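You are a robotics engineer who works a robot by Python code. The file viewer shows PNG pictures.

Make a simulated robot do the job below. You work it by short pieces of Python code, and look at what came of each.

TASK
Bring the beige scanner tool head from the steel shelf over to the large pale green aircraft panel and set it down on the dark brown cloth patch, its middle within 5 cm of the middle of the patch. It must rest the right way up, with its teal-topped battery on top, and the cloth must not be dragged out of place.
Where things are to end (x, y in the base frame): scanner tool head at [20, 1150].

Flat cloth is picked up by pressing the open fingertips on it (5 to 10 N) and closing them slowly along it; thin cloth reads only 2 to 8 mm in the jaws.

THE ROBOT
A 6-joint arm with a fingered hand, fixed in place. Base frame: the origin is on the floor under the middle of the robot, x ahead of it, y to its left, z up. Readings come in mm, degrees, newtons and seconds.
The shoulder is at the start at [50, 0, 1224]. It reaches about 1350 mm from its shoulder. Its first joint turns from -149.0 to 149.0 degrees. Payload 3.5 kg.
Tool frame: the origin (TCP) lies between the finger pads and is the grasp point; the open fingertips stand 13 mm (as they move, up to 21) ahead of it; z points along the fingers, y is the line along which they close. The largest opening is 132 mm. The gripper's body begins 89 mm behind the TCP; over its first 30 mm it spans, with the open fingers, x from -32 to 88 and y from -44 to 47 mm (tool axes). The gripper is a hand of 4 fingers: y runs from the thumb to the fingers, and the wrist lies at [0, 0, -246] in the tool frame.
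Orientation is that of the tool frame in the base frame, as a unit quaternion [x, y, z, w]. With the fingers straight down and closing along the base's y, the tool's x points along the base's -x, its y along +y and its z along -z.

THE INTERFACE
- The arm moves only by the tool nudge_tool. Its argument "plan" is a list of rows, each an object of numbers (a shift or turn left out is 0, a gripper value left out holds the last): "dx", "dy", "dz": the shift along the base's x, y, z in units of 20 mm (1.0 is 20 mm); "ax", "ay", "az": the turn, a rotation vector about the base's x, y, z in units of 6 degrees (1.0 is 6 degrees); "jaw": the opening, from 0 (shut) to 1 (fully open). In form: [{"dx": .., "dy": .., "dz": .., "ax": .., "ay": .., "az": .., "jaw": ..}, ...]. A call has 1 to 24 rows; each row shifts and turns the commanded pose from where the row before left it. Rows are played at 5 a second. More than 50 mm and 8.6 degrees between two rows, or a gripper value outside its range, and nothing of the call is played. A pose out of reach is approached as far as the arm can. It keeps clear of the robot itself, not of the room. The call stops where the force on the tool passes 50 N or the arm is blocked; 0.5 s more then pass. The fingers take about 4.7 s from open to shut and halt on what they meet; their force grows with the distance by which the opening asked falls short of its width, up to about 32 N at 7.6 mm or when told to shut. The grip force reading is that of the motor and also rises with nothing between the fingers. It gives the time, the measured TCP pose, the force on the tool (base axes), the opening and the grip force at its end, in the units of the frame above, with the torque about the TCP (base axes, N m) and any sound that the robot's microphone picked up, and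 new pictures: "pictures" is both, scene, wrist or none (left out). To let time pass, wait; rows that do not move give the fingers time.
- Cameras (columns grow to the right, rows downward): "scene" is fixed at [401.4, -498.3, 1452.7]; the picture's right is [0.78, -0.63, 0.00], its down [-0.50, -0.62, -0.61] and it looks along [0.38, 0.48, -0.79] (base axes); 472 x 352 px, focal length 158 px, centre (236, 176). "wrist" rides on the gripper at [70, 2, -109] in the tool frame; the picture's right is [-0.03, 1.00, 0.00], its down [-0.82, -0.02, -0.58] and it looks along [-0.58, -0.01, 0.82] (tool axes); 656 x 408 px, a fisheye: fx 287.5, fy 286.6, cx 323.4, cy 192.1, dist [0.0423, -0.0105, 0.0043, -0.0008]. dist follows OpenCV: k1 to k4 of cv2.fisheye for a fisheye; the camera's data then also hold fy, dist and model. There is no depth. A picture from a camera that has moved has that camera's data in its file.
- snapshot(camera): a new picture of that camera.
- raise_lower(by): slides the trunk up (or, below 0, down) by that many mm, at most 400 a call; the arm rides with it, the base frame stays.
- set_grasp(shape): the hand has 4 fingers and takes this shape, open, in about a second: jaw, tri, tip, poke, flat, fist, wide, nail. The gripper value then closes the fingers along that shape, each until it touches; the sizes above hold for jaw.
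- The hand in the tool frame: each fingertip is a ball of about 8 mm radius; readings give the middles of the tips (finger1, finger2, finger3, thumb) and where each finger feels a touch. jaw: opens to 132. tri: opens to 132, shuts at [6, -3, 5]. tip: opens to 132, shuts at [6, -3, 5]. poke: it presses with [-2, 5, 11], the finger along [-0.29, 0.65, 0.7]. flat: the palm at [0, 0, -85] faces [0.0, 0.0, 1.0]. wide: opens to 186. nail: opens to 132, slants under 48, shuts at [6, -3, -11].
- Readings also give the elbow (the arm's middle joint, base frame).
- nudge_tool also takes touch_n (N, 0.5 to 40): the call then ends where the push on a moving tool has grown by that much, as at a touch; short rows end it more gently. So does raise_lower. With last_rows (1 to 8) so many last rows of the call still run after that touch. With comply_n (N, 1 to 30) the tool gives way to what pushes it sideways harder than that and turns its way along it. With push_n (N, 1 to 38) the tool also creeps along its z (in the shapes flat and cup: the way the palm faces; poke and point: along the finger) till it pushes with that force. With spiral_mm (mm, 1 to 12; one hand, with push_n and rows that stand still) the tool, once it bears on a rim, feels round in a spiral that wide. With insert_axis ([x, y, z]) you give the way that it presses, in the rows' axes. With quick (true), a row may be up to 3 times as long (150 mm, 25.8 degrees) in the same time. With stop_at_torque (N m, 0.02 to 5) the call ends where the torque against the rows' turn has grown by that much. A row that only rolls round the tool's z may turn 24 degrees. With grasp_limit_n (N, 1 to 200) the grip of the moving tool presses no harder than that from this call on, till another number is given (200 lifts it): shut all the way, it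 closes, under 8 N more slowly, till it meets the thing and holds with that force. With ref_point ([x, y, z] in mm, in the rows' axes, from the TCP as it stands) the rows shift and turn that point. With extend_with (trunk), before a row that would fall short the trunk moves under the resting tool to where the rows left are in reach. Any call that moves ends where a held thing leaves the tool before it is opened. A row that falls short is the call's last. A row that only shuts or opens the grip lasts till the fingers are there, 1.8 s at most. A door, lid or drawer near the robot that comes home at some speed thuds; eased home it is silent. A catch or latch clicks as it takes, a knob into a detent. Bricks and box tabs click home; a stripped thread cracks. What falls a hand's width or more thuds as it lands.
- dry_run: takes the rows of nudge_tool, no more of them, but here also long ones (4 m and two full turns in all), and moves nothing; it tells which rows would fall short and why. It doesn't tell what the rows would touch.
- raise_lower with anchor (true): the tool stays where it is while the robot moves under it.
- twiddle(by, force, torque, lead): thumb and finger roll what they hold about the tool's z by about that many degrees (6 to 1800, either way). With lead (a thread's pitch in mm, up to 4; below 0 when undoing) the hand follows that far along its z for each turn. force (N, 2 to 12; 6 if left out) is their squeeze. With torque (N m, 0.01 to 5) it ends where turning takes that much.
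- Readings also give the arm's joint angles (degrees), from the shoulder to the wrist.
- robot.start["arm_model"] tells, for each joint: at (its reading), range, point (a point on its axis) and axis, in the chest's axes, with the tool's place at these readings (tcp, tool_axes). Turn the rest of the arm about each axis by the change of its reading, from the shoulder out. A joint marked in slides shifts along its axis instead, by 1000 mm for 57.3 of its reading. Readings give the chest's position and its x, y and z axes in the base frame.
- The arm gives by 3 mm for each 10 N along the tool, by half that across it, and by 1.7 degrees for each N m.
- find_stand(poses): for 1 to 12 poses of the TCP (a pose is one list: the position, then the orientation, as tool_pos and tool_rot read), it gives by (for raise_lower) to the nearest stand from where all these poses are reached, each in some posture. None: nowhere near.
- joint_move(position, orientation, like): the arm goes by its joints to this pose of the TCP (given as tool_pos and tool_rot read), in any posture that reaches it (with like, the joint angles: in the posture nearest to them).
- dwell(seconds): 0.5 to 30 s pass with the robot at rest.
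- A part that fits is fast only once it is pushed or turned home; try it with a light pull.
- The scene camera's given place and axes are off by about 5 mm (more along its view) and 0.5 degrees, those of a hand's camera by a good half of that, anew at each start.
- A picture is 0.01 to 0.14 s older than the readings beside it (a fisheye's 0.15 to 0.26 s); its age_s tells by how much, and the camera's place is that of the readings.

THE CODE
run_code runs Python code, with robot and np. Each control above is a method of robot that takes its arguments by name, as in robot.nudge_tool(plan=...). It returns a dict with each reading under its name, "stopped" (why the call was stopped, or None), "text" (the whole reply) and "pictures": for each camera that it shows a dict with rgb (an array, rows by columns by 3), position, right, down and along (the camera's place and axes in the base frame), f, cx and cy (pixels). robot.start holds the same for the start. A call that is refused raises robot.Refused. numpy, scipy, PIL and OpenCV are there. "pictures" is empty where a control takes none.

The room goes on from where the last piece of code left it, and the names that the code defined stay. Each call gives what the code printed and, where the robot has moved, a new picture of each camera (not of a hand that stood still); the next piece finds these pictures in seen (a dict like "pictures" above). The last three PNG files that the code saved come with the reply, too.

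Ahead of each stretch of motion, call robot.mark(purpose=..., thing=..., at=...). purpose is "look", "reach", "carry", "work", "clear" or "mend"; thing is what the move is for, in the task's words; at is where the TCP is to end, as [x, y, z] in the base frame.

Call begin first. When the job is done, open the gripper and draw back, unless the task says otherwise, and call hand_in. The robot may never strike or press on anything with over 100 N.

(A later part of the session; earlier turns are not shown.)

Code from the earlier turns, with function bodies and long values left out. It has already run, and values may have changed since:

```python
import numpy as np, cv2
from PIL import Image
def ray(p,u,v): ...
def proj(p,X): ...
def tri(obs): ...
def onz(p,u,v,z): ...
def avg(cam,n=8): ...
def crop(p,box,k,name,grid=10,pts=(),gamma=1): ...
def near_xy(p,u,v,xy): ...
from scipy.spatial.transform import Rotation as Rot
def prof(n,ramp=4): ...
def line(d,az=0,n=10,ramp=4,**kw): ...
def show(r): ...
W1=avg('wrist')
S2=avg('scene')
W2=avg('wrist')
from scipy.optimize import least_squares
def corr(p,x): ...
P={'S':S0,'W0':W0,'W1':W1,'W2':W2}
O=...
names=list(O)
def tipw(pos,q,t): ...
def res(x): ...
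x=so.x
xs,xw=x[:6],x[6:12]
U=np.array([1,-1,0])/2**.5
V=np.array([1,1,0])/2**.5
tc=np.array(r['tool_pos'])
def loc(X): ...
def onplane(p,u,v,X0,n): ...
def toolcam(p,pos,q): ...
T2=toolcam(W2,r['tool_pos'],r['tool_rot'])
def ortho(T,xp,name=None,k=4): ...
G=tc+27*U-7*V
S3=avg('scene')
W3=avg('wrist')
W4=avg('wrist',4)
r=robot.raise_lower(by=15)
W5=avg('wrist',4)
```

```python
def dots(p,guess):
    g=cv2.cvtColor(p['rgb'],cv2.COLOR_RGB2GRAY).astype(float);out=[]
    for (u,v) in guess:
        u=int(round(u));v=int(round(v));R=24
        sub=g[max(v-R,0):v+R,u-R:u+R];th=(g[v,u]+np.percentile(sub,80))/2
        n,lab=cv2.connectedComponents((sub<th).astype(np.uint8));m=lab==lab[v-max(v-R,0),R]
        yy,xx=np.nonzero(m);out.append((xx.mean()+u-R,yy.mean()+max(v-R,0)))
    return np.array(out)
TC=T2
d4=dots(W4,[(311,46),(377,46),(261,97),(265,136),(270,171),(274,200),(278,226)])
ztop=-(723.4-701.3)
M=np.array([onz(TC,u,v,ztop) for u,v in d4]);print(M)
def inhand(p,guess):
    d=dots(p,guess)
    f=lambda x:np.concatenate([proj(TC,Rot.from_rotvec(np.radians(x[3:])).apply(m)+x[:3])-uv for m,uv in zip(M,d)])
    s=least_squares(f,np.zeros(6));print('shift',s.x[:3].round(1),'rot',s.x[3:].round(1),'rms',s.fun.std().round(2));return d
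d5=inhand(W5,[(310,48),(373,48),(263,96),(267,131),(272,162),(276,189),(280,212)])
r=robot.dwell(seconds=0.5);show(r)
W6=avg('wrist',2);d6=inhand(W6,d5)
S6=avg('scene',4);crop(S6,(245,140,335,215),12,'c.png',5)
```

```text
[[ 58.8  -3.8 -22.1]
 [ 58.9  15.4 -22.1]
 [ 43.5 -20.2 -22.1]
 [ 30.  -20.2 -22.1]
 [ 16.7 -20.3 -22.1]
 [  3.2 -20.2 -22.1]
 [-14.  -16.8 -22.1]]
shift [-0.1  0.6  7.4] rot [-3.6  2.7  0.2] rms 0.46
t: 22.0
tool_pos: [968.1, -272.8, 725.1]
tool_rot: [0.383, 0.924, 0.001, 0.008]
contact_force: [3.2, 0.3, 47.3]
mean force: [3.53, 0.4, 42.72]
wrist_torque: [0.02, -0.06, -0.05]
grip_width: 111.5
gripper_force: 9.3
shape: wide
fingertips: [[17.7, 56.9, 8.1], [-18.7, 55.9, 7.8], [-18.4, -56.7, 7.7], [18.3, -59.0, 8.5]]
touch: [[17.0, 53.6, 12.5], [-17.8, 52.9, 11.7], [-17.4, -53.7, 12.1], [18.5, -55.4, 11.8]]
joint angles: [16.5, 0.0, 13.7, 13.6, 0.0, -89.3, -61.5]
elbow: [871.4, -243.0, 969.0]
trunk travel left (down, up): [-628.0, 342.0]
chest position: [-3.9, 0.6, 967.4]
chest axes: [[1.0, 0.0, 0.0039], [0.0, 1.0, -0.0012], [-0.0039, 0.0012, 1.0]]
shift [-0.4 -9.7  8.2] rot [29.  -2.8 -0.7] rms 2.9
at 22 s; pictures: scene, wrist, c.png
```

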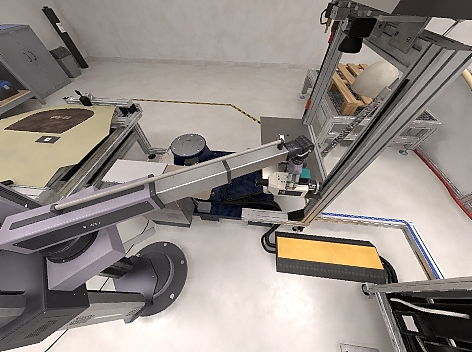

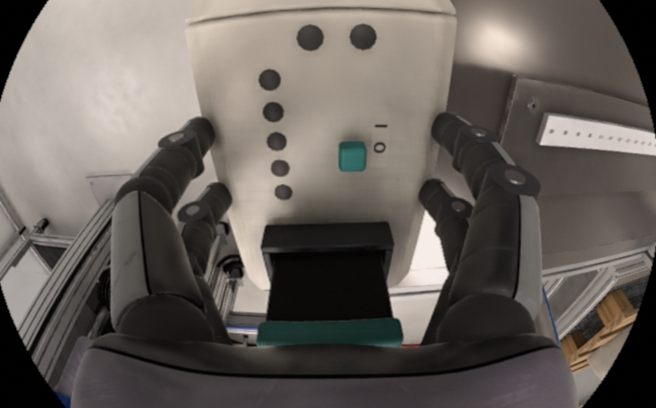

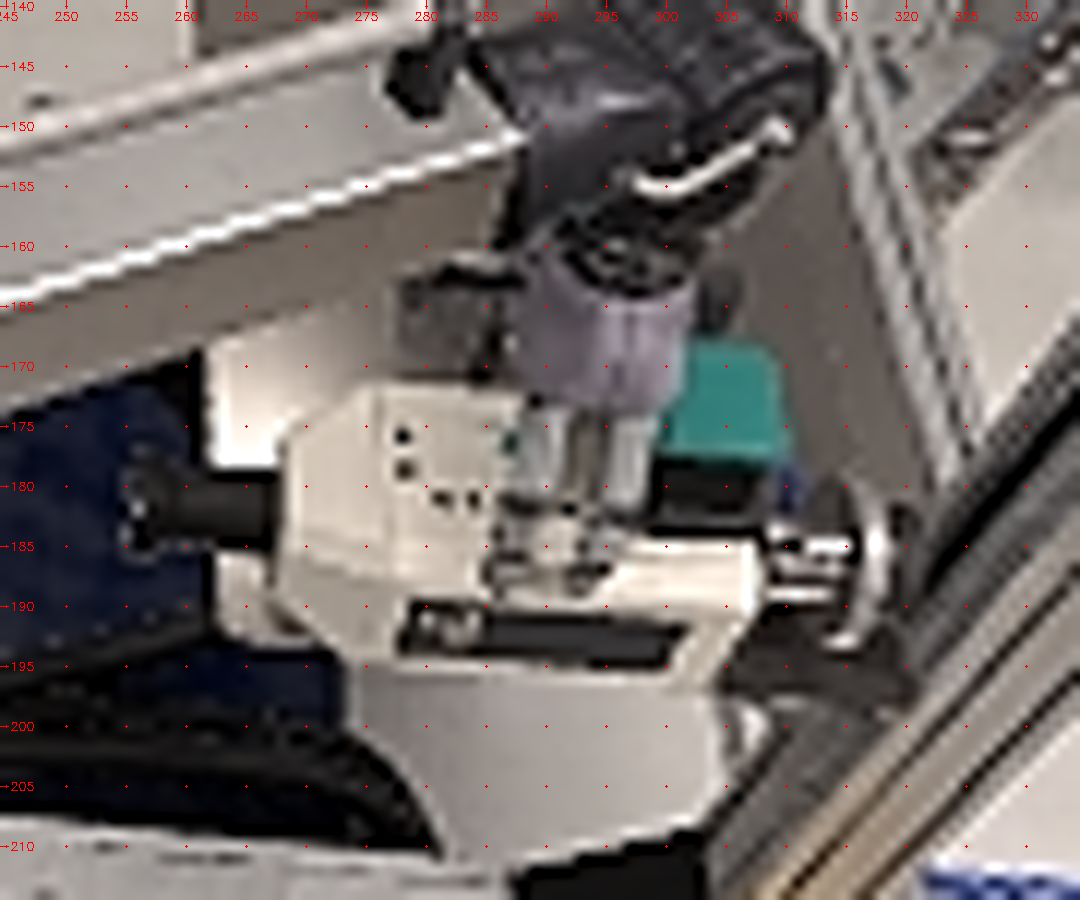

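```python
r6=r
robot.mark(purpose='mend',thing='scanner tool head',at=[969,-273,716])
r=robot.nudge_tool(plan=[{'jaw':0.85},{'jaw':0.85}]);show(r)
W7=avg('wrist',6);S7=avg('scene',6);r7=r
Image.fromarray(np.vstack([cv2.resize((255*(w['rgb'][60:360,80:580]/255.)**.6).astype(np.uint8),None,fx=2.2,fy=2.2,interpolation=cv2.INTER_CUBIC) for w in (W4,W5)])).save('a.png')
crop(W6,(80,0,580,360),2,'b.png',20,gamma=.6)
crop(W7,(80,0,580,360),2,'c.png',20,gamma=.6)
```

```text
t: 25.0
tool_pos: [971.5, -272.9, 727.5]
tool_rot: [0.383, 0.924, 0.001, 0.008]
contact_force: [-0.3, 0.2, -0.3]
mean force: [0.61, -0.11, 5.25]
wrist_torque: [-0.01, 0.0, -0.02]
grip_width: 159.6
gripper_force: 0.1
shape: wide
fingertips: [[18.2, 87.6, -3.6], [-17.9, 86.7, -3.0], [-18.1, -87.4, -3.1], [18.1, -87.6, -3.4]]
joint angles: [16.5, 0.0, 13.7, 13.6, 0.0, -89.1, -61.5]
elbow: [870.8, -238.9, 974.7]
joints allow a turn about the tool's z of: [230.0, -110.0]
trunk travel left (down, up): [-639.0, 331.0]
chest position: [-0.5, 0.5, 972.8]
chest axes: [[1.0, 0.0, 0.0], [0.0, 1.0, 0.0], [0.0, 0.0, 1.0]]
at 25 s; pictures: scene, wrist, a.png, b.png, c.png
```

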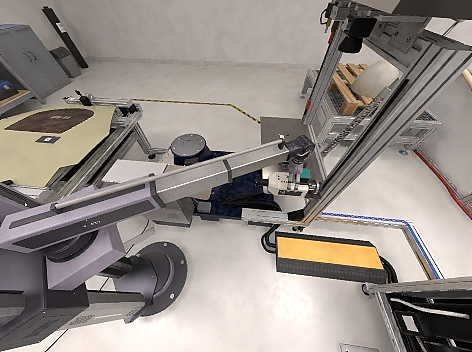

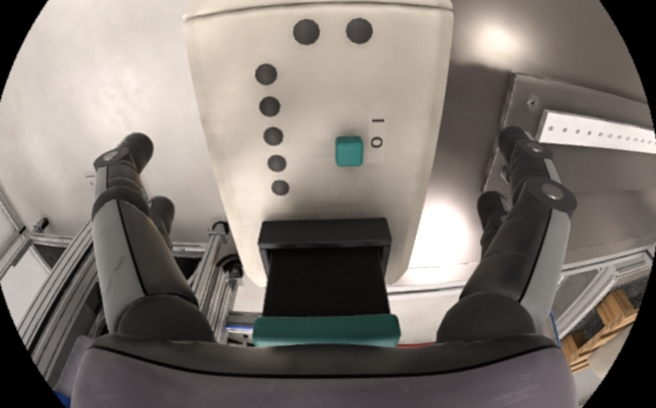

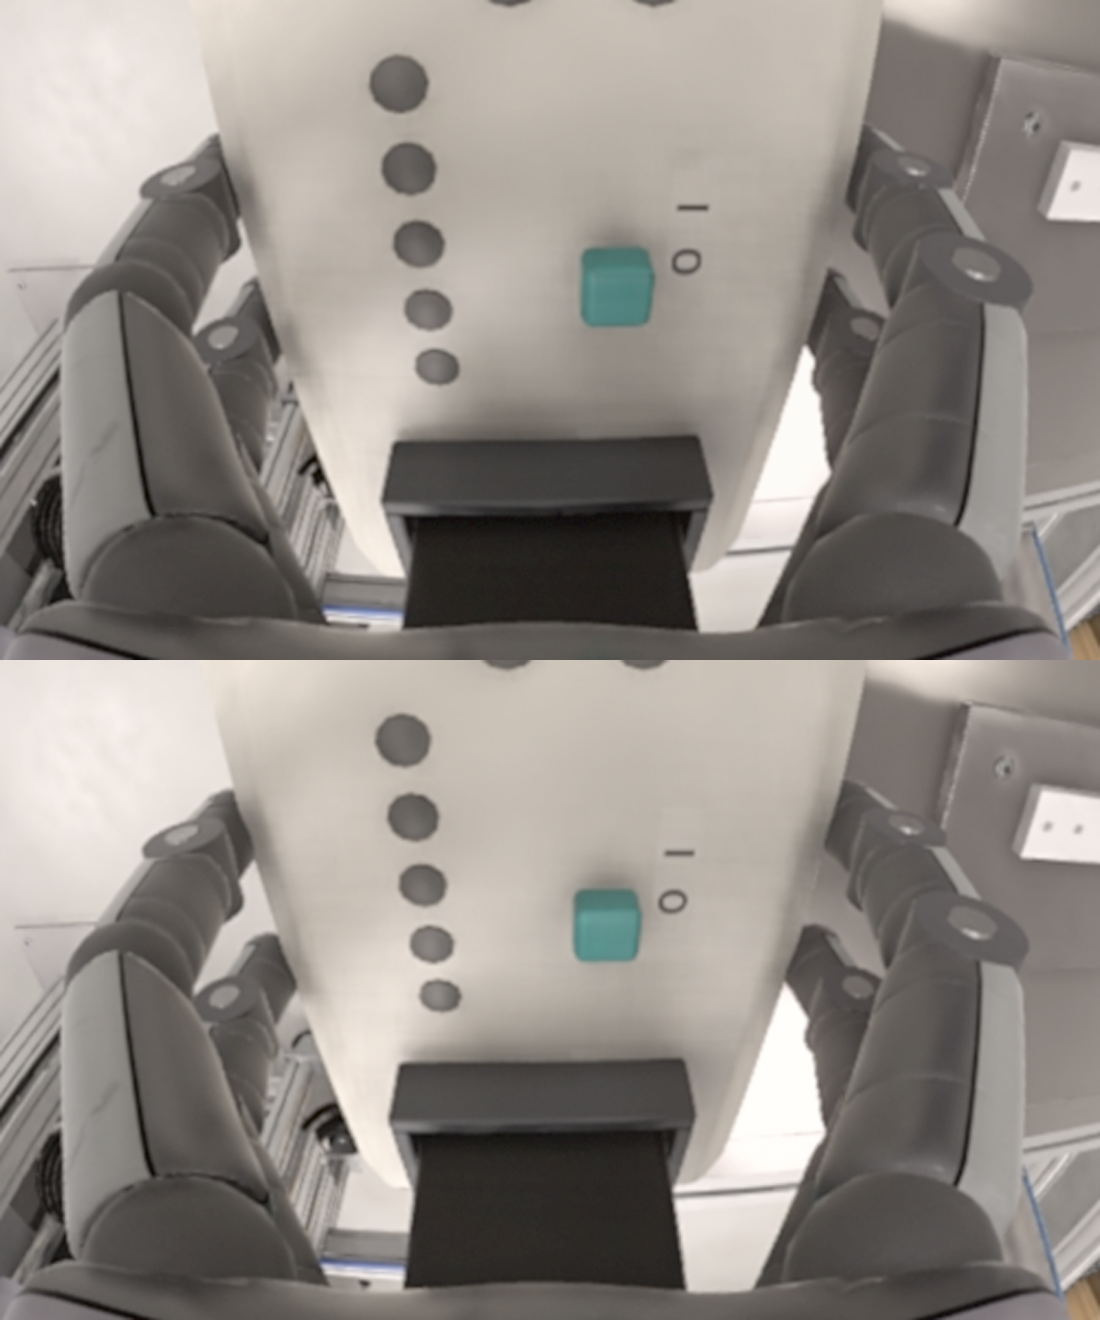

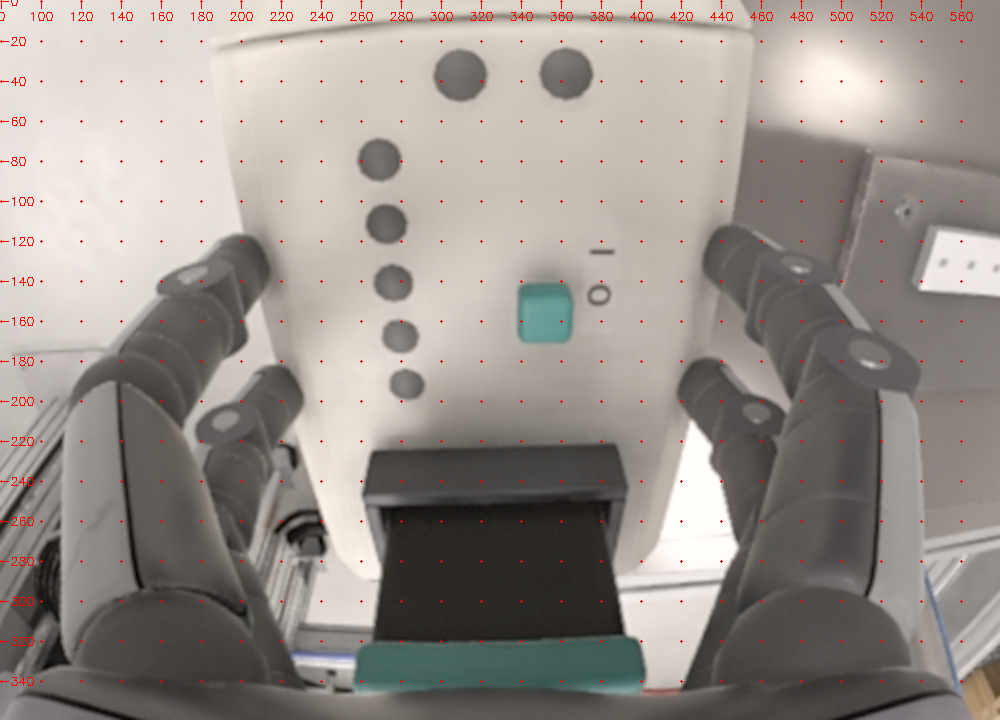

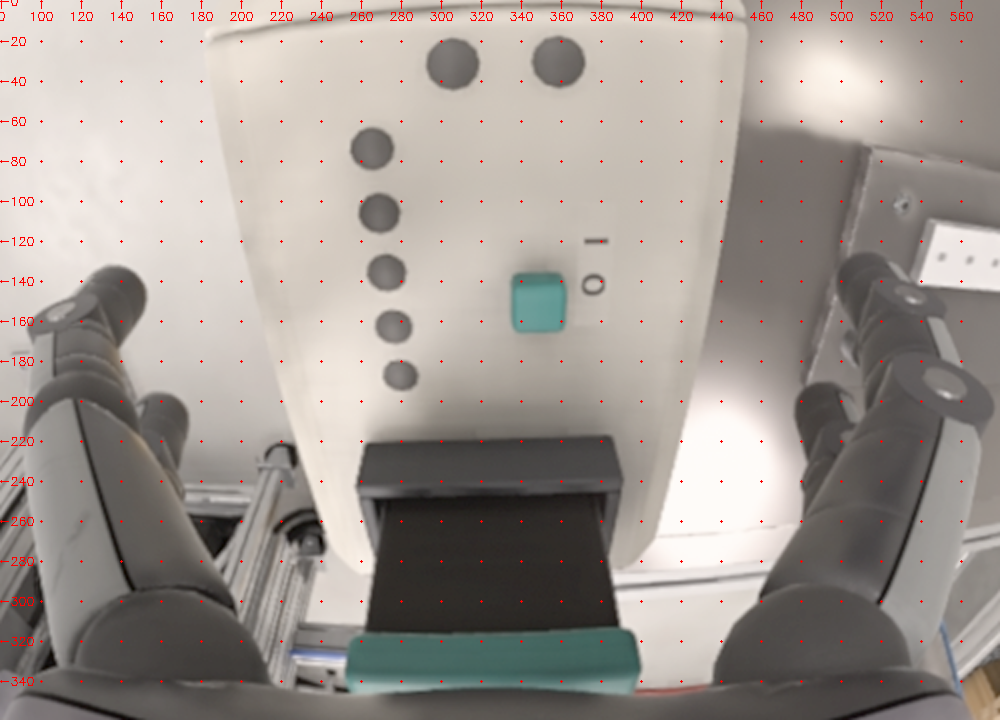

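```python
def dots(p,guess):
    g=cv2.cvtColor(p['rgb'],cv2.COLOR_RGB2GRAY).astype(float);out=[]
    for (u,v) in guess:
        u=int(round(u));v=int(round(v));R=22
        sub=g[max(v-R,0):v+R,u-R:u+R];th=(g[v,u]*.55+.45*np.percentile(sub,65))
        n,lab=cv2.connectedComponents((sub<th).astype(np.uint8));m=lab==lab[v-max(v-R,0),R]
        yy,xx=np.nonzero(m);out.append((xx.mean()+u-R,yy.mean()+max(v-R,0)))
    return np.array(out)
d4=dots(W4,[(311,46),(377,46),(261,97),(265,136),(270,171),(274,200),(278,226)]);print(d4.round(1))
M=np.array([onz(TC,u,v,ztop) for u,v in d4]);print(M)
d5=inhand(W5,[(310,48),(373,48),(263,96),(267,131),(272,162),(276,189),(280,212)])
d6=inhand(W6,[(310,37),(362,36),(269,79),(273,111),(276,141),(280,168),(283,192)])
d7=inhand(W7,[(306,31),(359,30),(265,74),(269,106),(273,136),(276,163),(280,187)])
X=np.array([1,0,0.])
for n,uvs in {'W0':[(522,180),(505,139),(145,144)],'W4':[(523.5,180.5),(495,136),(161,140)],'W5':[(521,180),(492,135),(162,139)],'W6':[(514,176),(478,132),(175,136)],'W7':[(552,190),(536,149),(109,156)]}.items():
    print(n,[onplane(TC,u,v,27.5*X,X).round(1).tolist() for u,v in uvs])
# strip corner -> camera height
for n,w in {'W4':W4,'W5':W5,'W6':W6,'W7':W7}.items():
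    print(n,proj(corr(w,xw),x[12+3*names.index('strip'):][:3]).round(1),w['age_s'])
Image.fromarray(np.hstack([cv2.resize(w['rgb'][60:180,490:590],None,fx=3,fy=3,interpolation=cv2.INTER_CUBIC) for w in (W4,W5,W6,W7)])).save('a.png')
Image.fromarray(np.vstack([ortho(dict(TC,rgb=w['rgb']),27.5) for w in (W4,W5)])).save('b.png')
```

```text
[[311.2  46.3]
 [376.9  46.4]
 [260.9  97.8]
 [265.5 136.3]
 [269.9 170.3]
 [274.3 200.2]
 [278.8 226.4]]
[[ 58.8  -3.8 -22.1]
 [ 58.8  15.4 -22.1]
 [ 43.5 -20.2 -22.1]
 [ 30.  -20.2 -22.1]
 [ 16.6 -20.2 -22.1]
 [  3.2 -20.2 -22.1]
 [-10.4 -20.  -22.1]]
shift [ 0.8 -0.8  9.4] rot [0.1 4.8 0.2] rms 0.07
shift [ 1.2 -1.  23.7] rot [ 0.4  0.7 -0.5] rms 0.08
shift [ 3.4 -2.2 24.3] rot [ 0.1  0.9 -0.6] rms 0.08
W0 [[27.5, 59.2, -46.6], [27.5, 70.5, -17.1], [27.5, -72.4, -16.1]]
W4 [[27.5, 59.6, -46.9], [27.5, 67.0, -14.7], [27.5, -65.9, -13.6]]
W5 [[27.5, 58.8, -46.6], [27.5, 66.0, -13.9], [27.5, -65.9, -12.7]]
W6 [[27.5, 57.5, -44.3], [27.5, 60.5, -11.6], [27.5, -60.7, -10.7]]
W7 [[27.5, 67.9, -52.0], [27.5, 81.3, -24.6], [27.5, -86.1, -24.3]]
W4 [569.6 129.5] 0.244
W5 [551.8 115.9] 0.247
W6 [551.5 114.7] 0.226
W7 [551.3 111.7] 0.246
at 25 s; pictures: a.png, b.png
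```

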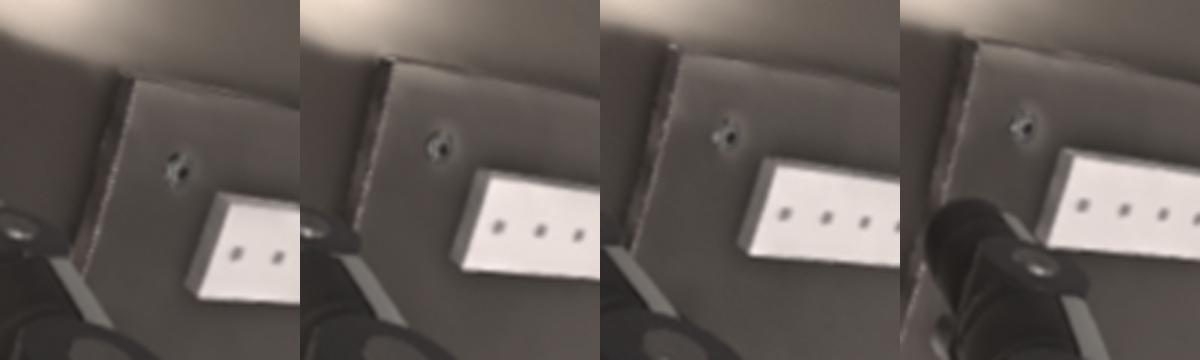

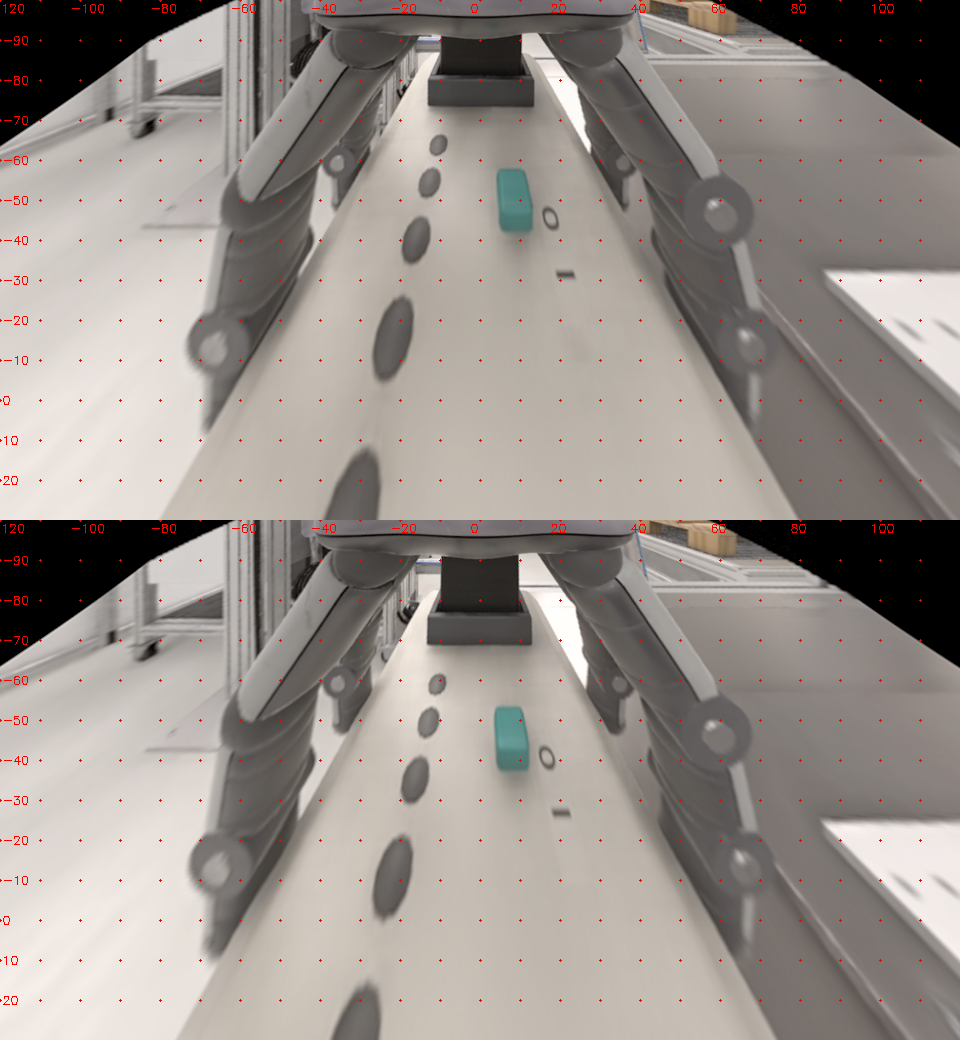

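```python
P['W3']=W3
d3=dots(W3,[(311,46),(377,46),(261,97),(265,136),(270,171),(274,200),(278,226)])
O['led2']['W3']=tuple(d3[0]);O['led1']['W3']=tuple(d3[1]);O['d1']['W3']=tuple(d3[2]);O['d5']['W3']=tuple(d3[6])
O['baseL']['W3']=(258,260);O['baseR']['W3']=(396.5,257.5);O['plate']['W3']=(495,211)
O['colL']={'W2':(278,184.5),'W3':(252.5,288)};O['colR']={'W2':(357.3,183),'W3':(402,286)}
names=list(O)
x0=np.concatenate([np.zeros(12)]+[tri([(P[k],*uv) for k,uv in O[n].items()])[0] for n in names])
so=least_squares(res,x0,loss='soft_l1');x=so.x;print(x[:12].round(2),np.abs(res(x)).max(),res(x).std())
xs,xw=x[:6],x[6:12];PT={n:x[12+3*i:15+3*i] for i,n in enumerate(names)}
for n in names: print(n,loc(PT[n]))
zt=PT['d1'][2]
C3,C7,C2=corr(W3,xw),corr(W7,xw),corr(W2,xw)
print([loc(onz(C3,*uv,zt)).tolist() for uv in d3]);print([loc(onz(C7,*uv,zt)).tolist() for uv in d7])
crop(W7,(230,200,430,360),6,'a.png',10,gamma=.45)
crop(W2,(255,160,385,290),8,'b.png',10,gamma=.45)
crop(W1,(280,105,365,215),9,'c.png',10,gamma=.5)
```

```text
[ 0.28  4.13  4.42 -0.37 -0.03 -0.1  -1.09 -0.72 -0.98 -0.43  0.37 -0.25] 2.047964636828776 0.6166133213635666
btn [ 18.9   5.8 726.5]
tealR [ 67.   23.1 787. ]
tealL [ 66.2 -35.3 788.4]
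tealRb [117.5  23.4 790.2]
tealLb [116.8 -35.9 789.7]
led1 [-32.3  10.1 722.3]
led2 [-32.2  -9.8 721.6]
d1 [-15.8 -27.  720.3]
d5 [ 40.  -26.6 721.6]
shL [-43.5 -63.6 714.3]
shR [-42.7  53.6 707.5]
rL [122.  -64.6 713.8]
rR [124.   52.9 711.7]
baseL [ 61.7 -39.2 721.9]
baseR [ 61.9  27.8 721.6]
lens [-155.2   -6.6  669.6]
bolt [ 87.1 174.5 637.1]
strip [ 19.4 185.9 644.9]
plate [116.4 154.8 626. ]
cab [-707.2   31.1  716.5]
tray [-404.2   28.2  720.3]
disc [-731.4  397.8  546.7]
colL [ 64.4 -39.8 736.7]
colR [ 63.3  27.6 737.8]
[[-32.0, -9.8, 720.3], [-32.0, 10.5, 720.3], [-15.8, -26.9, 720.3], [-1.6, -26.9, 720.3], [12.5, -26.9, 720.3], [26.7, -26.9, 720.3], [41.2, -26.7, 720.3]]
[[-33.1, -11.7, 720.3], [-33.4, 8.5, 720.3], [-16.8, -28.6, 720.3], [-2.8, -28.4, 720.3], [11.2, -28.3, 720.3], [25.4, -28.1, 720.3], [39.6, -27.7, 720.3]]
at 25 s; pictures: a.png, b.png, c.png
```

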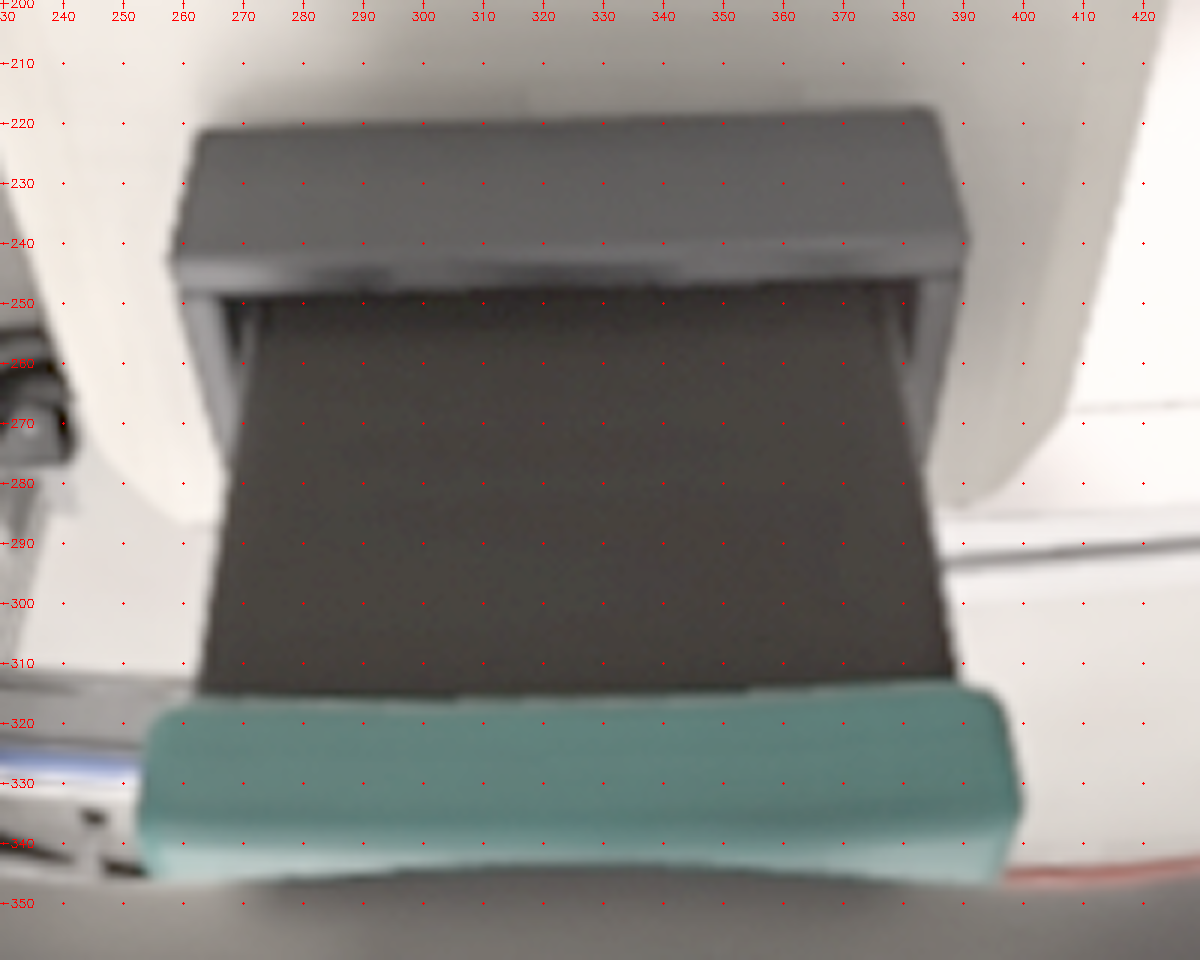

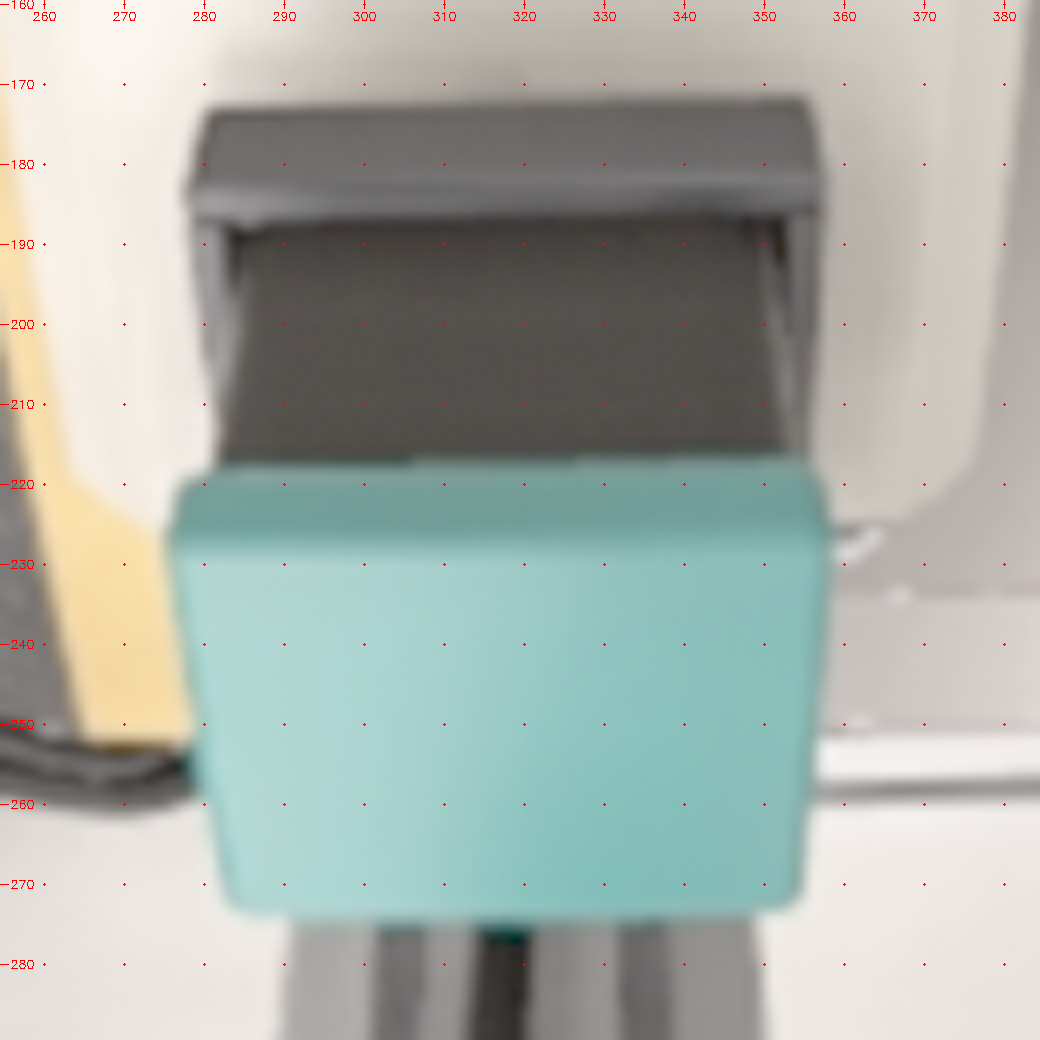

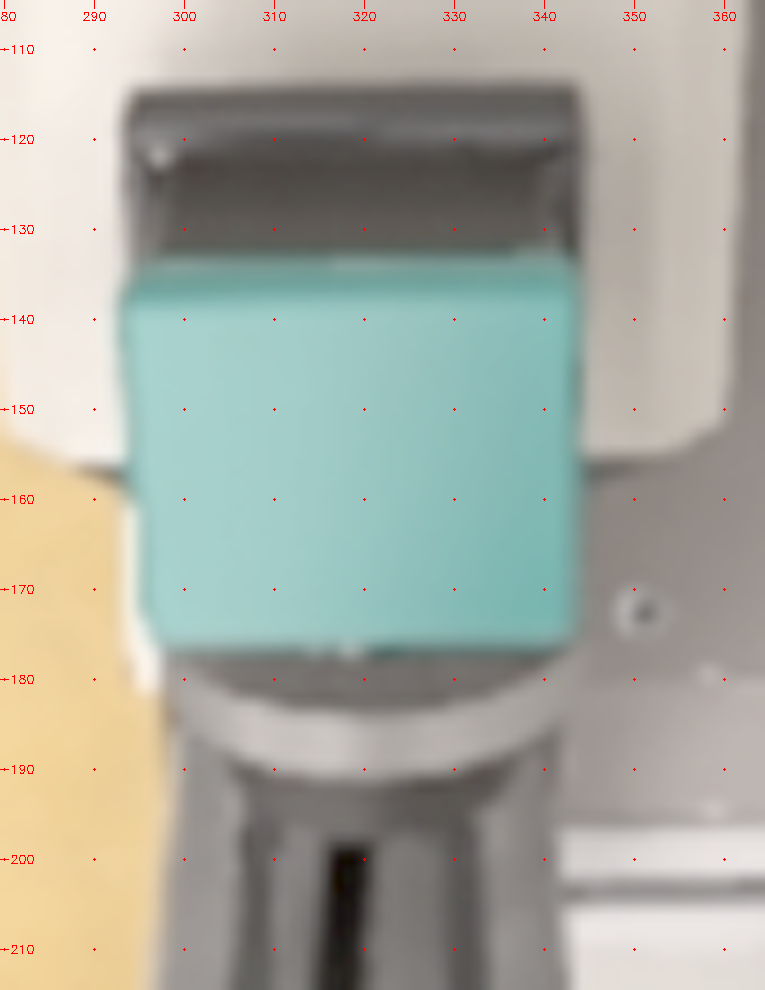

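```python
Z=np.array([0,0,1.])
def frame(yaw,phi):
    u=Rot.from_euler('z',yaw,degrees=True).apply(U);v=np.cross(Z,u);p=np.radians(phi)
    return Rot.from_matrix(np.stack([-np.cos(p)*u-np.sin(p)*Z,v,np.sin(p)*u-np.cos(p)*Z],1))
def rows_to(r,xy,Rt,n,ramp=2,**kw):
    p0=np.array(r['tool_pos']);R0=Rot.from_quat(r['tool_rot']);rv=(Rt*R0.inv()).as_rotvec();out=[];s=0
    zf=lambda s:246.3*(Rot.from_rotvec(rv*s)*R0).apply(Z)[2]
    for f in prof(n,ramp):
        a=np.degrees(rv)*f/6;d=(np.array(xy[:2])-p0[:2])*f/20
        out.append(dict(dx=float(d[0]),dy=float(d[1]),dz=float((zf(s+f)-zf(s))/20),ax=float(a[0]),ay=float(a[1]),az=float(a[2]),**kw));s+=f
    return out
G=tc+42*U-8*V;G[2]=698
pl=rows_to(r,G,frame(.6,10),4);print(robot.dry_run(plan=pl)['text'])
robot.mark(purpose='mend',thing='scanner tool head',at=G.round(0).tolist())
r=robot.nudge_tool(plan=pl);print(r['stopped'],r['tool_pos'],loc(np.array(r['tool_pos'])),r['contact_force'])
r=robot.raise_lower(by=float(G[2]-r['tool_pos'][2]),touch_n=4);show(r);print(loc(np.array(r['tool_pos'])))
W8=avg('wrist',4);r8=r
```

```text
would fall short: row 1 (row 1: the arm can't take that pose from this posture; short by 11.0 mm and 1.0 degrees; no clear posture reaches the last pose from here; with extend_with the robot looks for a place from which the rows are in reach)
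fingertips at the last pose, as now bent (base frame): [[1024.0, -209.0, 719.0], [1049.0, -234.0, 725.0], [927.0, -358.0, 726.0], [902.0, -333.0, 721.0]]
None [971.6, -273.0, 727.4] [ 29.4  -5.5 727.4] [-1.0, -0.2, -0.4]
t: 27.9
tool_pos: [971.2, -272.5, 698.5]
tool_rot: [0.383, 0.924, -0.002, 0.003]
contact_force: [0.3, 0.3, -0.2]
wrist_torque: [0.02, 0.02, 0.04]
grip_width: 159.6
gripper_force: 0.0
shape: wide
fingertips: [[18.2, 87.6, -3.6], [-17.9, 86.7, -3.0], [-18.1, -87.4, -3.1], [18.1, -87.6, -3.4]]
joint angles: [16.4, 0.0, 13.7, 13.7, -0.3, -89.7, -61.4]
elbow: [875.0, -242.7, 944.2]
trunk travel left (down, up): [-610.0, 360.0]
chest position: [0.2, 0.5, 945.7]
chest axes: [[1.0, 0.0, 0.0], [0.0, 1.0, 0.0], [0.0, 0.0, 1.0]]
[ 28.8  -5.4 698.5]
at 28 s; pictures: scene, wrist
```

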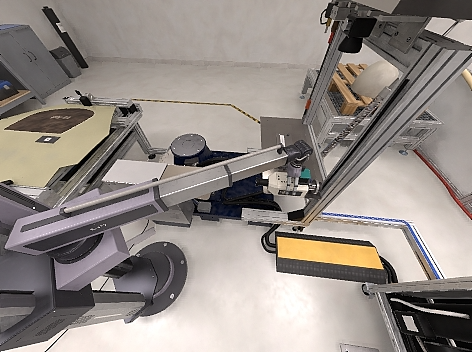

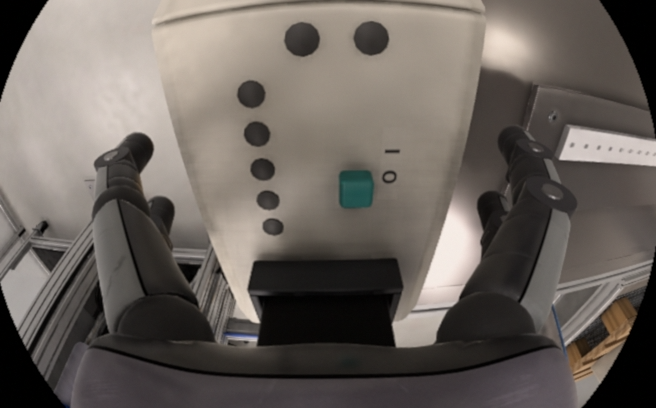

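```python
print(robot.dry_run(plan=[{'dx':0}])['text'])
print([tipw(r['tool_pos'],r['tool_rot'],t).round(0).tolist() for t in r['fingertips']])
pl=rows_to(r,G,frame(.6,10),4);print(pl);print(robot.dry_run(plan=pl)['text'])
for dz in (.05,.1,.15,.2,.3,-.1,-.2): print(dz,robot.dry_run(plan=[{'dz':dz}])['text'][:130])
```

```text
every row is in reach
fingertips at the last pose, as now bent (base frame): [[1019.0, -199.0, 701.0], [1045.0, -224.0, 701.0], [921.0, -347.0, 701.0], [896.0, -322.0, 701.0]]
[[1020.0, -198.0, 702.0], [1045.0, -224.0, 702.0], [922.0, -347.0, 702.0], [896.0, -322.0, 702.0]]
[{'dx': 0.054991056169164665, 'dy': -0.08134101397426222, 'dz': 0.005793647989582951, 'ax': -0.16269837485325309, 'ay': -0.16708868346328, 'az': 0.015403461083196604}, {'dx': 0.1335497078393999, 'dy': -0.19754246250892252, 'dz': 0.04462017646852416, 'ax': -0.39512462464361464, 'ay': -0.40578680269653716, 'az': 0.03740840548776318}, {'dx': 0.1335497078393999, 'dy': -0.19754246250892252, 'dz': 0.08775441551203186, 'ax': -0.39512462464361464, 'ay': -0.40578680269653716, 'az': 0.03740840548776318}, {'dx': 0.054991056169164665, 'dy': -0.08134101397426222, 'dz': 0.0486042446622136, 'ax': -0.16269837485325309, 'ay': -0.16708868346328, 'az': 0.015403461083196604}]
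every row is in reach
fingertips at the last pose, as now bent (base frame): [[1026.0, -209.0, 702.0], [1051.0, -234.0, 708.0], [929.0, -358.0, 708.0], [904.0, -333.0, 702.0]]
0.05 every row is in reach
fingertips at the last pose, as now bent (base frame): [[1019.0, -199.0, 702.0], [1045.0, -224.0, 702.0], [9
0.1 every row is in reach
fingertips at the last pose, as now bent (base frame): [[1019.0, -199.0, 703.0], [1045.0, -224.0, 703.0], [9
0.15 would fall short: row 1 (row 1: the arm can't take that pose from this posture; short by 3.0 mm and 0.0 degrees; no clear posture 
0.2 would fall short: row 1 (row 1: the arm can't take that pose from this posture; short by 4.0 mm and 0.0 degrees; no clear posture 
0.3 would fall short: row 1 (row 1: the arm can't take that pose from this posture; short by 6.0 mm and 0.0 degrees; no clear posture 
-0.1 every row is in reach
fingertips at the last pose, as now bent (base frame): [[1019.0, -199.0, 699.0], [1045.0, -224.0, 699.0], [9
-0.2 would fall short: row 1 (row 1: the arm can't take that pose from this posture; short by 4.0 mm and 0.0 degrees; no clear posture
at 28 s; pictures: scene, wrist
```

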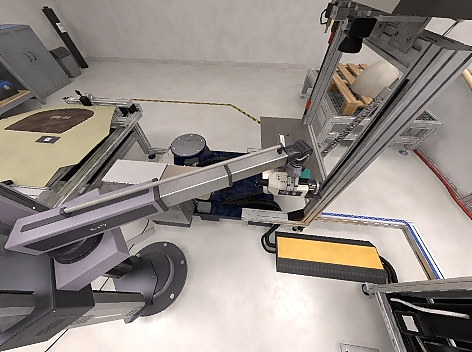

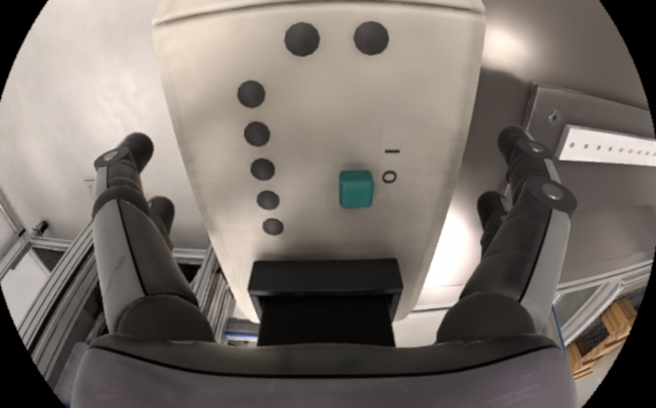

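```python
def brief(r): print(r['t'],r['stopped'],'tcp',loc(np.array(r['tool_pos'])),'F',r['contact_force'],r.get('mean force'),'T',r['wrist_torque'],'w',r['grip_width'],'g',r['gripper_force'],'chest',r['chest position'][2],r['chest axes'][0][2],r['trunk travel left (down, up)'][0],'\n   ',r['fingertips'],'\n   ',r.get('touch'))
robot.mark(purpose='mend',thing='scanner tool head',at=G.round(0).tolist())
r=robot.nudge_tool(plan=pl);brief(r)
if r['stopped'] is None and np.linalg.norm(r['contact_force'])<2.5:
    r=robot.raise_lower(by=float(697-r['tool_pos'][2]),touch_n=4);brief(r)
    W9=avg('wrist',3);r9=r
    if r['stopped'] is None:
        r=robot.nudge_tool(plan=[{'jaw':0.68},{'jaw':0.0},{'jaw':0.0},{'jaw':0.0}]);brief(r)
        r=robot.dwell(seconds=0.5);brief(r)
        r=robot.dwell(seconds=0.5);brief(r)
        W10=avg('wrist',3);r10=r
```

```text
28.9 None tcp [ 41.5  -9.3 702.7] F [-0.5, 0.3, -0.4] None T [-0.01, 0.02, 0.01] w 159.6 g 0.0 chest 945.5 0.0001 -610.0 
    [[18.2, 87.6, -3.6], [-17.9, 86.7, -3.0], [-18.1, -87.4, -3.1], [18.1, -87.6, -3.4]] 
    None
29.8 None tcp [ 41.6  -9.5 696.6] F [-0.3, -0.4, 0.4] None T [0.0, -0.01, 0.01] w 159.6 g 0.1 chest 939.3 0.0 -604.0 
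    [[18.2, 87.6, -3.6], [-17.9, 86.7, -3.0], [-18.1, -87.4, -3.1], [18.1, -87.6, -3.4]] 
    None
32.4 None tcp [ 41.6  -9.5 696.8] F [1.0, -1.0, 2.3] [0.57, 0.21, 0.35] T [-0.01, 0.05, -0.06] w 115.5 g 32.0 chest 939.5 0.0001 -604.0 
    [[17.4, 66.8, 4.9], [-17.5, 66.6, 6.5], [-18.0, -63.6, 6.4], [18.2, -63.8, 6.0]] 
    [[18.0, 62.2, 4.7], [-17.9, 63.4, 4.5], [-17.6, -58.6, 6.4], [18.1, -58.6, 2.8]]
32.9 None tcp [ 41.6  -9.5 696.8] F [1.2, 0.8, 2.6] [1.31, -0.08, 1.88] T [0.04, 0.1, -0.04] w 115.6 g 31.7 chest 939.5 0.0001 -604.0 
    [[17.4, 66.8, 4.9], [-17.5, 66.6, 6.5], [-18.0, -63.6, 6.4], [18.2, -63.8, 6.0]] 
    [[17.5, 63.3, 4.7], [-18.0, 63.1, 5.1], [-17.7, -59.0, 5.7], [17.7, -58.9, 3.6]]
33.4 None tcp [ 41.6  -9.5 696.8] F [0.9, -0.7, 2.4] [0.86, -0.04, 1.53] T [0.02, 0.1, 0.0] w 115.6 g 31.7 chest 939.5 0.0001 -604.0 
    [[17.4, 66.8, 4.9], [-17.5, 66.6, 6.5], [-18.0, -63.6, 6.4], [18.2, -63.8, 6.0]] 
    [[17.4, 62.5, 4.9], [-17.9, 63.2, 5.0], [-17.8, -59.1, 5.7], [18.0, -58.6, 2.9]]
at 33 s; pictures: scene, wrist
```

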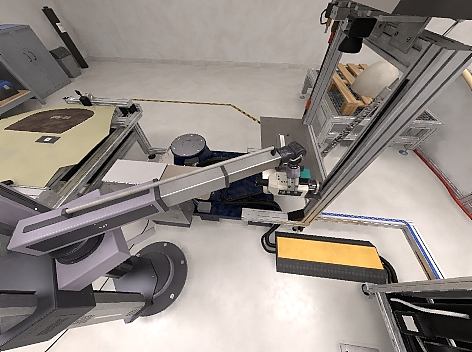

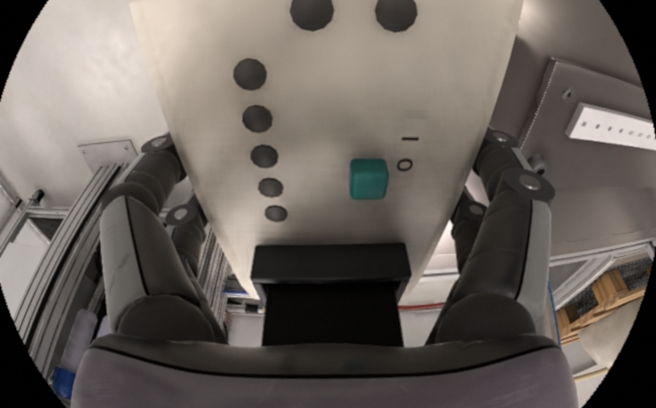

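```python
g10=[(250,74),(257,118),(264,156),(270,187),(276,213),(311,14),(396,14)]
def feat(p,guess):
    d=dots(p,guess[:5])
    hsv=cv2.cvtColor(p['rgb'],cv2.COLOR_RGB2HSV);m=((hsv[...,0]>75)&(hsv[...,0]<100)&(hsv[...,1]>90));m[260:]=0;m[:,:300]=0;m[:,430:]=0
    yy,xx=np.nonzero(m);return np.vstack([d,[xx.mean(),yy.mean()]])
f10=feat(W10,g10);print(f10.round(1))
TC=toolcam(W10,r10['tool_pos'],r10['tool_rot']);R10=Rot.from_quat(r10['tool_rot']);C10=corr(W10,xw)
M=np.array([R10.inv().apply(onz(C10,u,v,z)-r10['tool_pos']) for (u,v),z in zip(f10,[721]*5+[724])])
def inhand(p,guess):
    d=feat(p,guess)
    f=lambda x:np.concatenate([proj(TC,Rot.from_rotvec(np.radians(x[3:])).apply(m)+x[:3])-uv for m,uv in zip(M,d)])
    s=least_squares(f,np.zeros(6));print('shift',s.x[:3].round(1),'rot',s.x[3:].round(1),'rms',s.fun.std().round(2));return d
robot.mark(purpose='carry',thing='scanner tool head',at=[977,-284,950])
r=robot.raise_lower(by=6,touch_n=40);brief(r)
w=avg('wrist',1);fl=inhand(w,f10)
r=robot.dwell(seconds=0.5);brief(r)
w=avg('wrist',1);fl=inhand(w,fl)
```

```text
[[249.8  74.1]
 [257.1 118.4]
 [264.  155.7]
 [270.3 187.1]
 [282.8 218.5]
 [368.2 178.6]]
34.3 None tcp [ 43.6  -7.8 700.6] F [0.2, 0.1, -20.0] None T [-0.02, 0.02, -0.01] w 115.6 g 32.2 chest 943.0 -0.0016 -610.0 
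    [[17.4, 66.8, 4.9], [-17.5, 66.6, 6.5], [-18.0, -63.6, 6.4], [18.2, -63.8, 6.0]] 
    [[17.5, 63.1, 4.1], [-17.9, 62.6, 5.4], [-19.0, -58.7, 6.2], [18.1, -59.3, 3.1]]
shift [ 4.3 -2.6  0.9] rot [3.4 5.6 2.3] rms 1.31
34.8 None tcp [ 43.6  -7.6 700.4] F [-0.1, 1.0, -20.2] [0.02, -0.1, -19.54] T [0.0, 0.03, -0.01] w 115.6 g 32.2 chest 942.9 -0.0018 -610.0 
    [[17.4, 66.8, 4.9], [-17.5, 66.6, 6.5], [-18.0, -63.6, 6.4], [18.2, -63.8, 6.0]] 
    [[17.7, 62.3, 3.9], [-17.6, 62.9, 5.2], [-18.1, -58.3, 6.0], [18.2, -59.1, 3.9]]
shift [-0.1 -0.1  0.7] rot [ 0.  -0.4 -0.1] rms 0.13
at 35 s; pictures: scene, wrist
```

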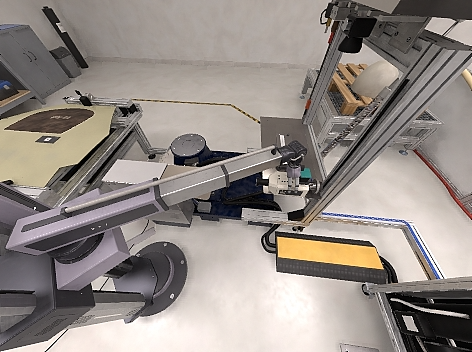

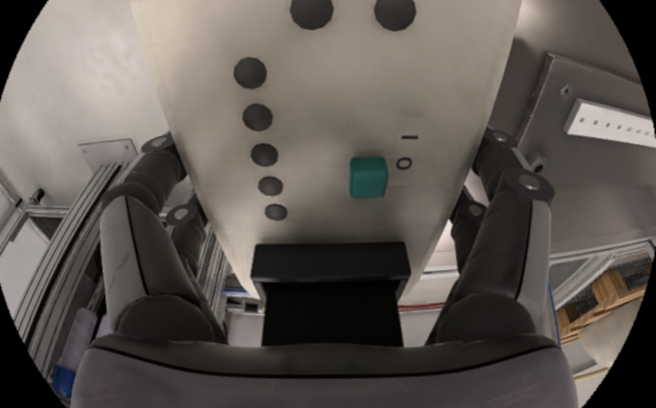

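```python
def dots(p,guess):
    g=cv2.GaussianBlur(cv2.cvtColor(p['rgb'],cv2.COLOR_RGB2GRAY).astype(float),(0,0),.8);out=[]
    for (u,v) in guess:
        u=int(round(u));v=int(round(v));R=21
        sub=g[max(v-R,0):v+R,u-R:u+R];th=.5*g[v,u]+.5*min(g[v,u+R],g[v,u-R])
        n,lab=cv2.connectedComponents((sub<th).astype(np.uint8));m=lab==lab[v-max(v-R,0),R]
        yy,xx=np.nonzero(m);out.append((xx.mean()+u-R,yy.mean()+max(v-R,0)))
    return np.array(out)
f10=feat(W10,g10);print(f10.round(2).tolist())
M=np.array([R10.inv().apply(onz(C10,u,v,z)-r10['tool_pos']) for (u,v),z in zip(f10,[721]*5+[724])])
fl=inhand(w,f10);print(fl.round(2).tolist())
r=robot.dwell(seconds=1.5);brief(r)
w=avg('wrist',3);fl=inhand(w,fl);print(fl.round(2).tolist())
Sc=corr(S2,xs)
g=S2['rgb'].astype(int);m=((g[...,0]<135)&(g[...,0]>g[...,1]+4));m[:107]=0;m[134:]=0;m[:,96:]=0
n,lab=cv2.connectedComponents(cv2.morphologyEx(m.astype(np.uint8),cv2.MORPH_OPEN,np.ones((2,2))));m=lab==lab[124,45]
from scipy.ndimage import binary_fill_holes
m=binary_fill_holes(m);cn=max(cv2.findContours(m.astype(np.uint8),cv2.RETR_EXTERNAL,cv2.CHAIN_APPROX_NONE)[0],key=len)[:,0]
for z in (740,760,780,800,820):
    pts=np.array([onz(Sc,u,v,z)[:2] for u,v in cn],np.float32);mo=cv2.moments(pts);print(z,round(mo['m10']/mo['m00']),round(mo['m01']/mo['m00']),[onz(Sc,*uv,z)[:2].round().tolist() for uv in [(3,129),(61,133),(94,113),(75,108),(115,106),(108,133),(77,164),(130,100),(142,110)]])
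```

```text
[[249.8, 74.19], [257.15, 118.41], [263.9, 155.56], [270.32, 186.86], [276.38, 213.22], [368.23, 178.64]]
shift [ 0.2 -0.3  0.7] rot [ 0.4 -0.1  0. ] rms 0.06
[[250.01, 72.92], [257.43, 116.95], [264.03, 154.14], [270.19, 185.41], [276.4, 211.87], [367.74, 176.77]]
36.3 None tcp [ 43.7  -7.6 700.4] F [0.1, -1.0, -19.2] [-0.27, 0.15, -19.79] T [0.01, 0.07, -0.02] w 115.6 g 31.9 chest 943.0 -0.0018 -610.0 
    [[17.4, 66.8, 4.9], [-17.5, 66.6, 6.5], [-18.0, -63.6, 6.4], [18.2, -63.8, 6.0]] 
    [[17.0, 63.1, 4.4], [-17.2, 63.7, 5.0], [-18.2, -59.2, 5.3], [17.4, -58.8, 2.9]]
shift [ 0.1 -0.2  0.7] rot [ 0.3 -0.1  0. ] rms 0.06
[[250.04, 72.91], [257.43, 116.95], [264.08, 154.13], [270.25, 185.41], [276.4, 211.9], [367.72, 176.79]]
740 -13 1206 [[-315.0, 1311.0], [9.0, 993.0], [242.0, 1134.0], [133.0, 1317.0], [402.0, 1143.0], [269.0, 786.0], [54.0, 583.0], [532.0, 1168.0], [560.0, 938.0]]
760 -1 1158 [[-295.0, 1259.0], [20.0, 951.0], [247.0, 1088.0], [141.0, 1266.0], [402.0, 1097.0], [272.0, 750.0], [64.0, 552.0], [529.0, 1121.0], [555.0, 897.0]]
780 11 1109 [[-274.0, 1208.0], [31.0, 909.0], [251.0, 1042.0], [148.0, 1214.0], [402.0, 1050.0], [276.0, 713.0], [73.0, 522.0], [525.0, 1074.0], [551.0, 857.0]]
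800 23 1061 [[-254.0, 1157.0], [42.0, 867.0], [256.0, 996.0], [156.0, 1163.0], [402.0, 1004.0], [280.0, 677.0], [83.0, 491.0], [521.0, 1027.0], [546.0, 816.0]]
820 34 1013 [[-234.0, 1106.0], [53.0, 824.0], [260.0, 949.0], [164.0, 1112.0], [402.0, 957.0], [284.0, 641.0], [93.0, 460.0], [518.0, 980.0], [542.0, 775.0]]
at 36 s; pictures: scene, wrist
```

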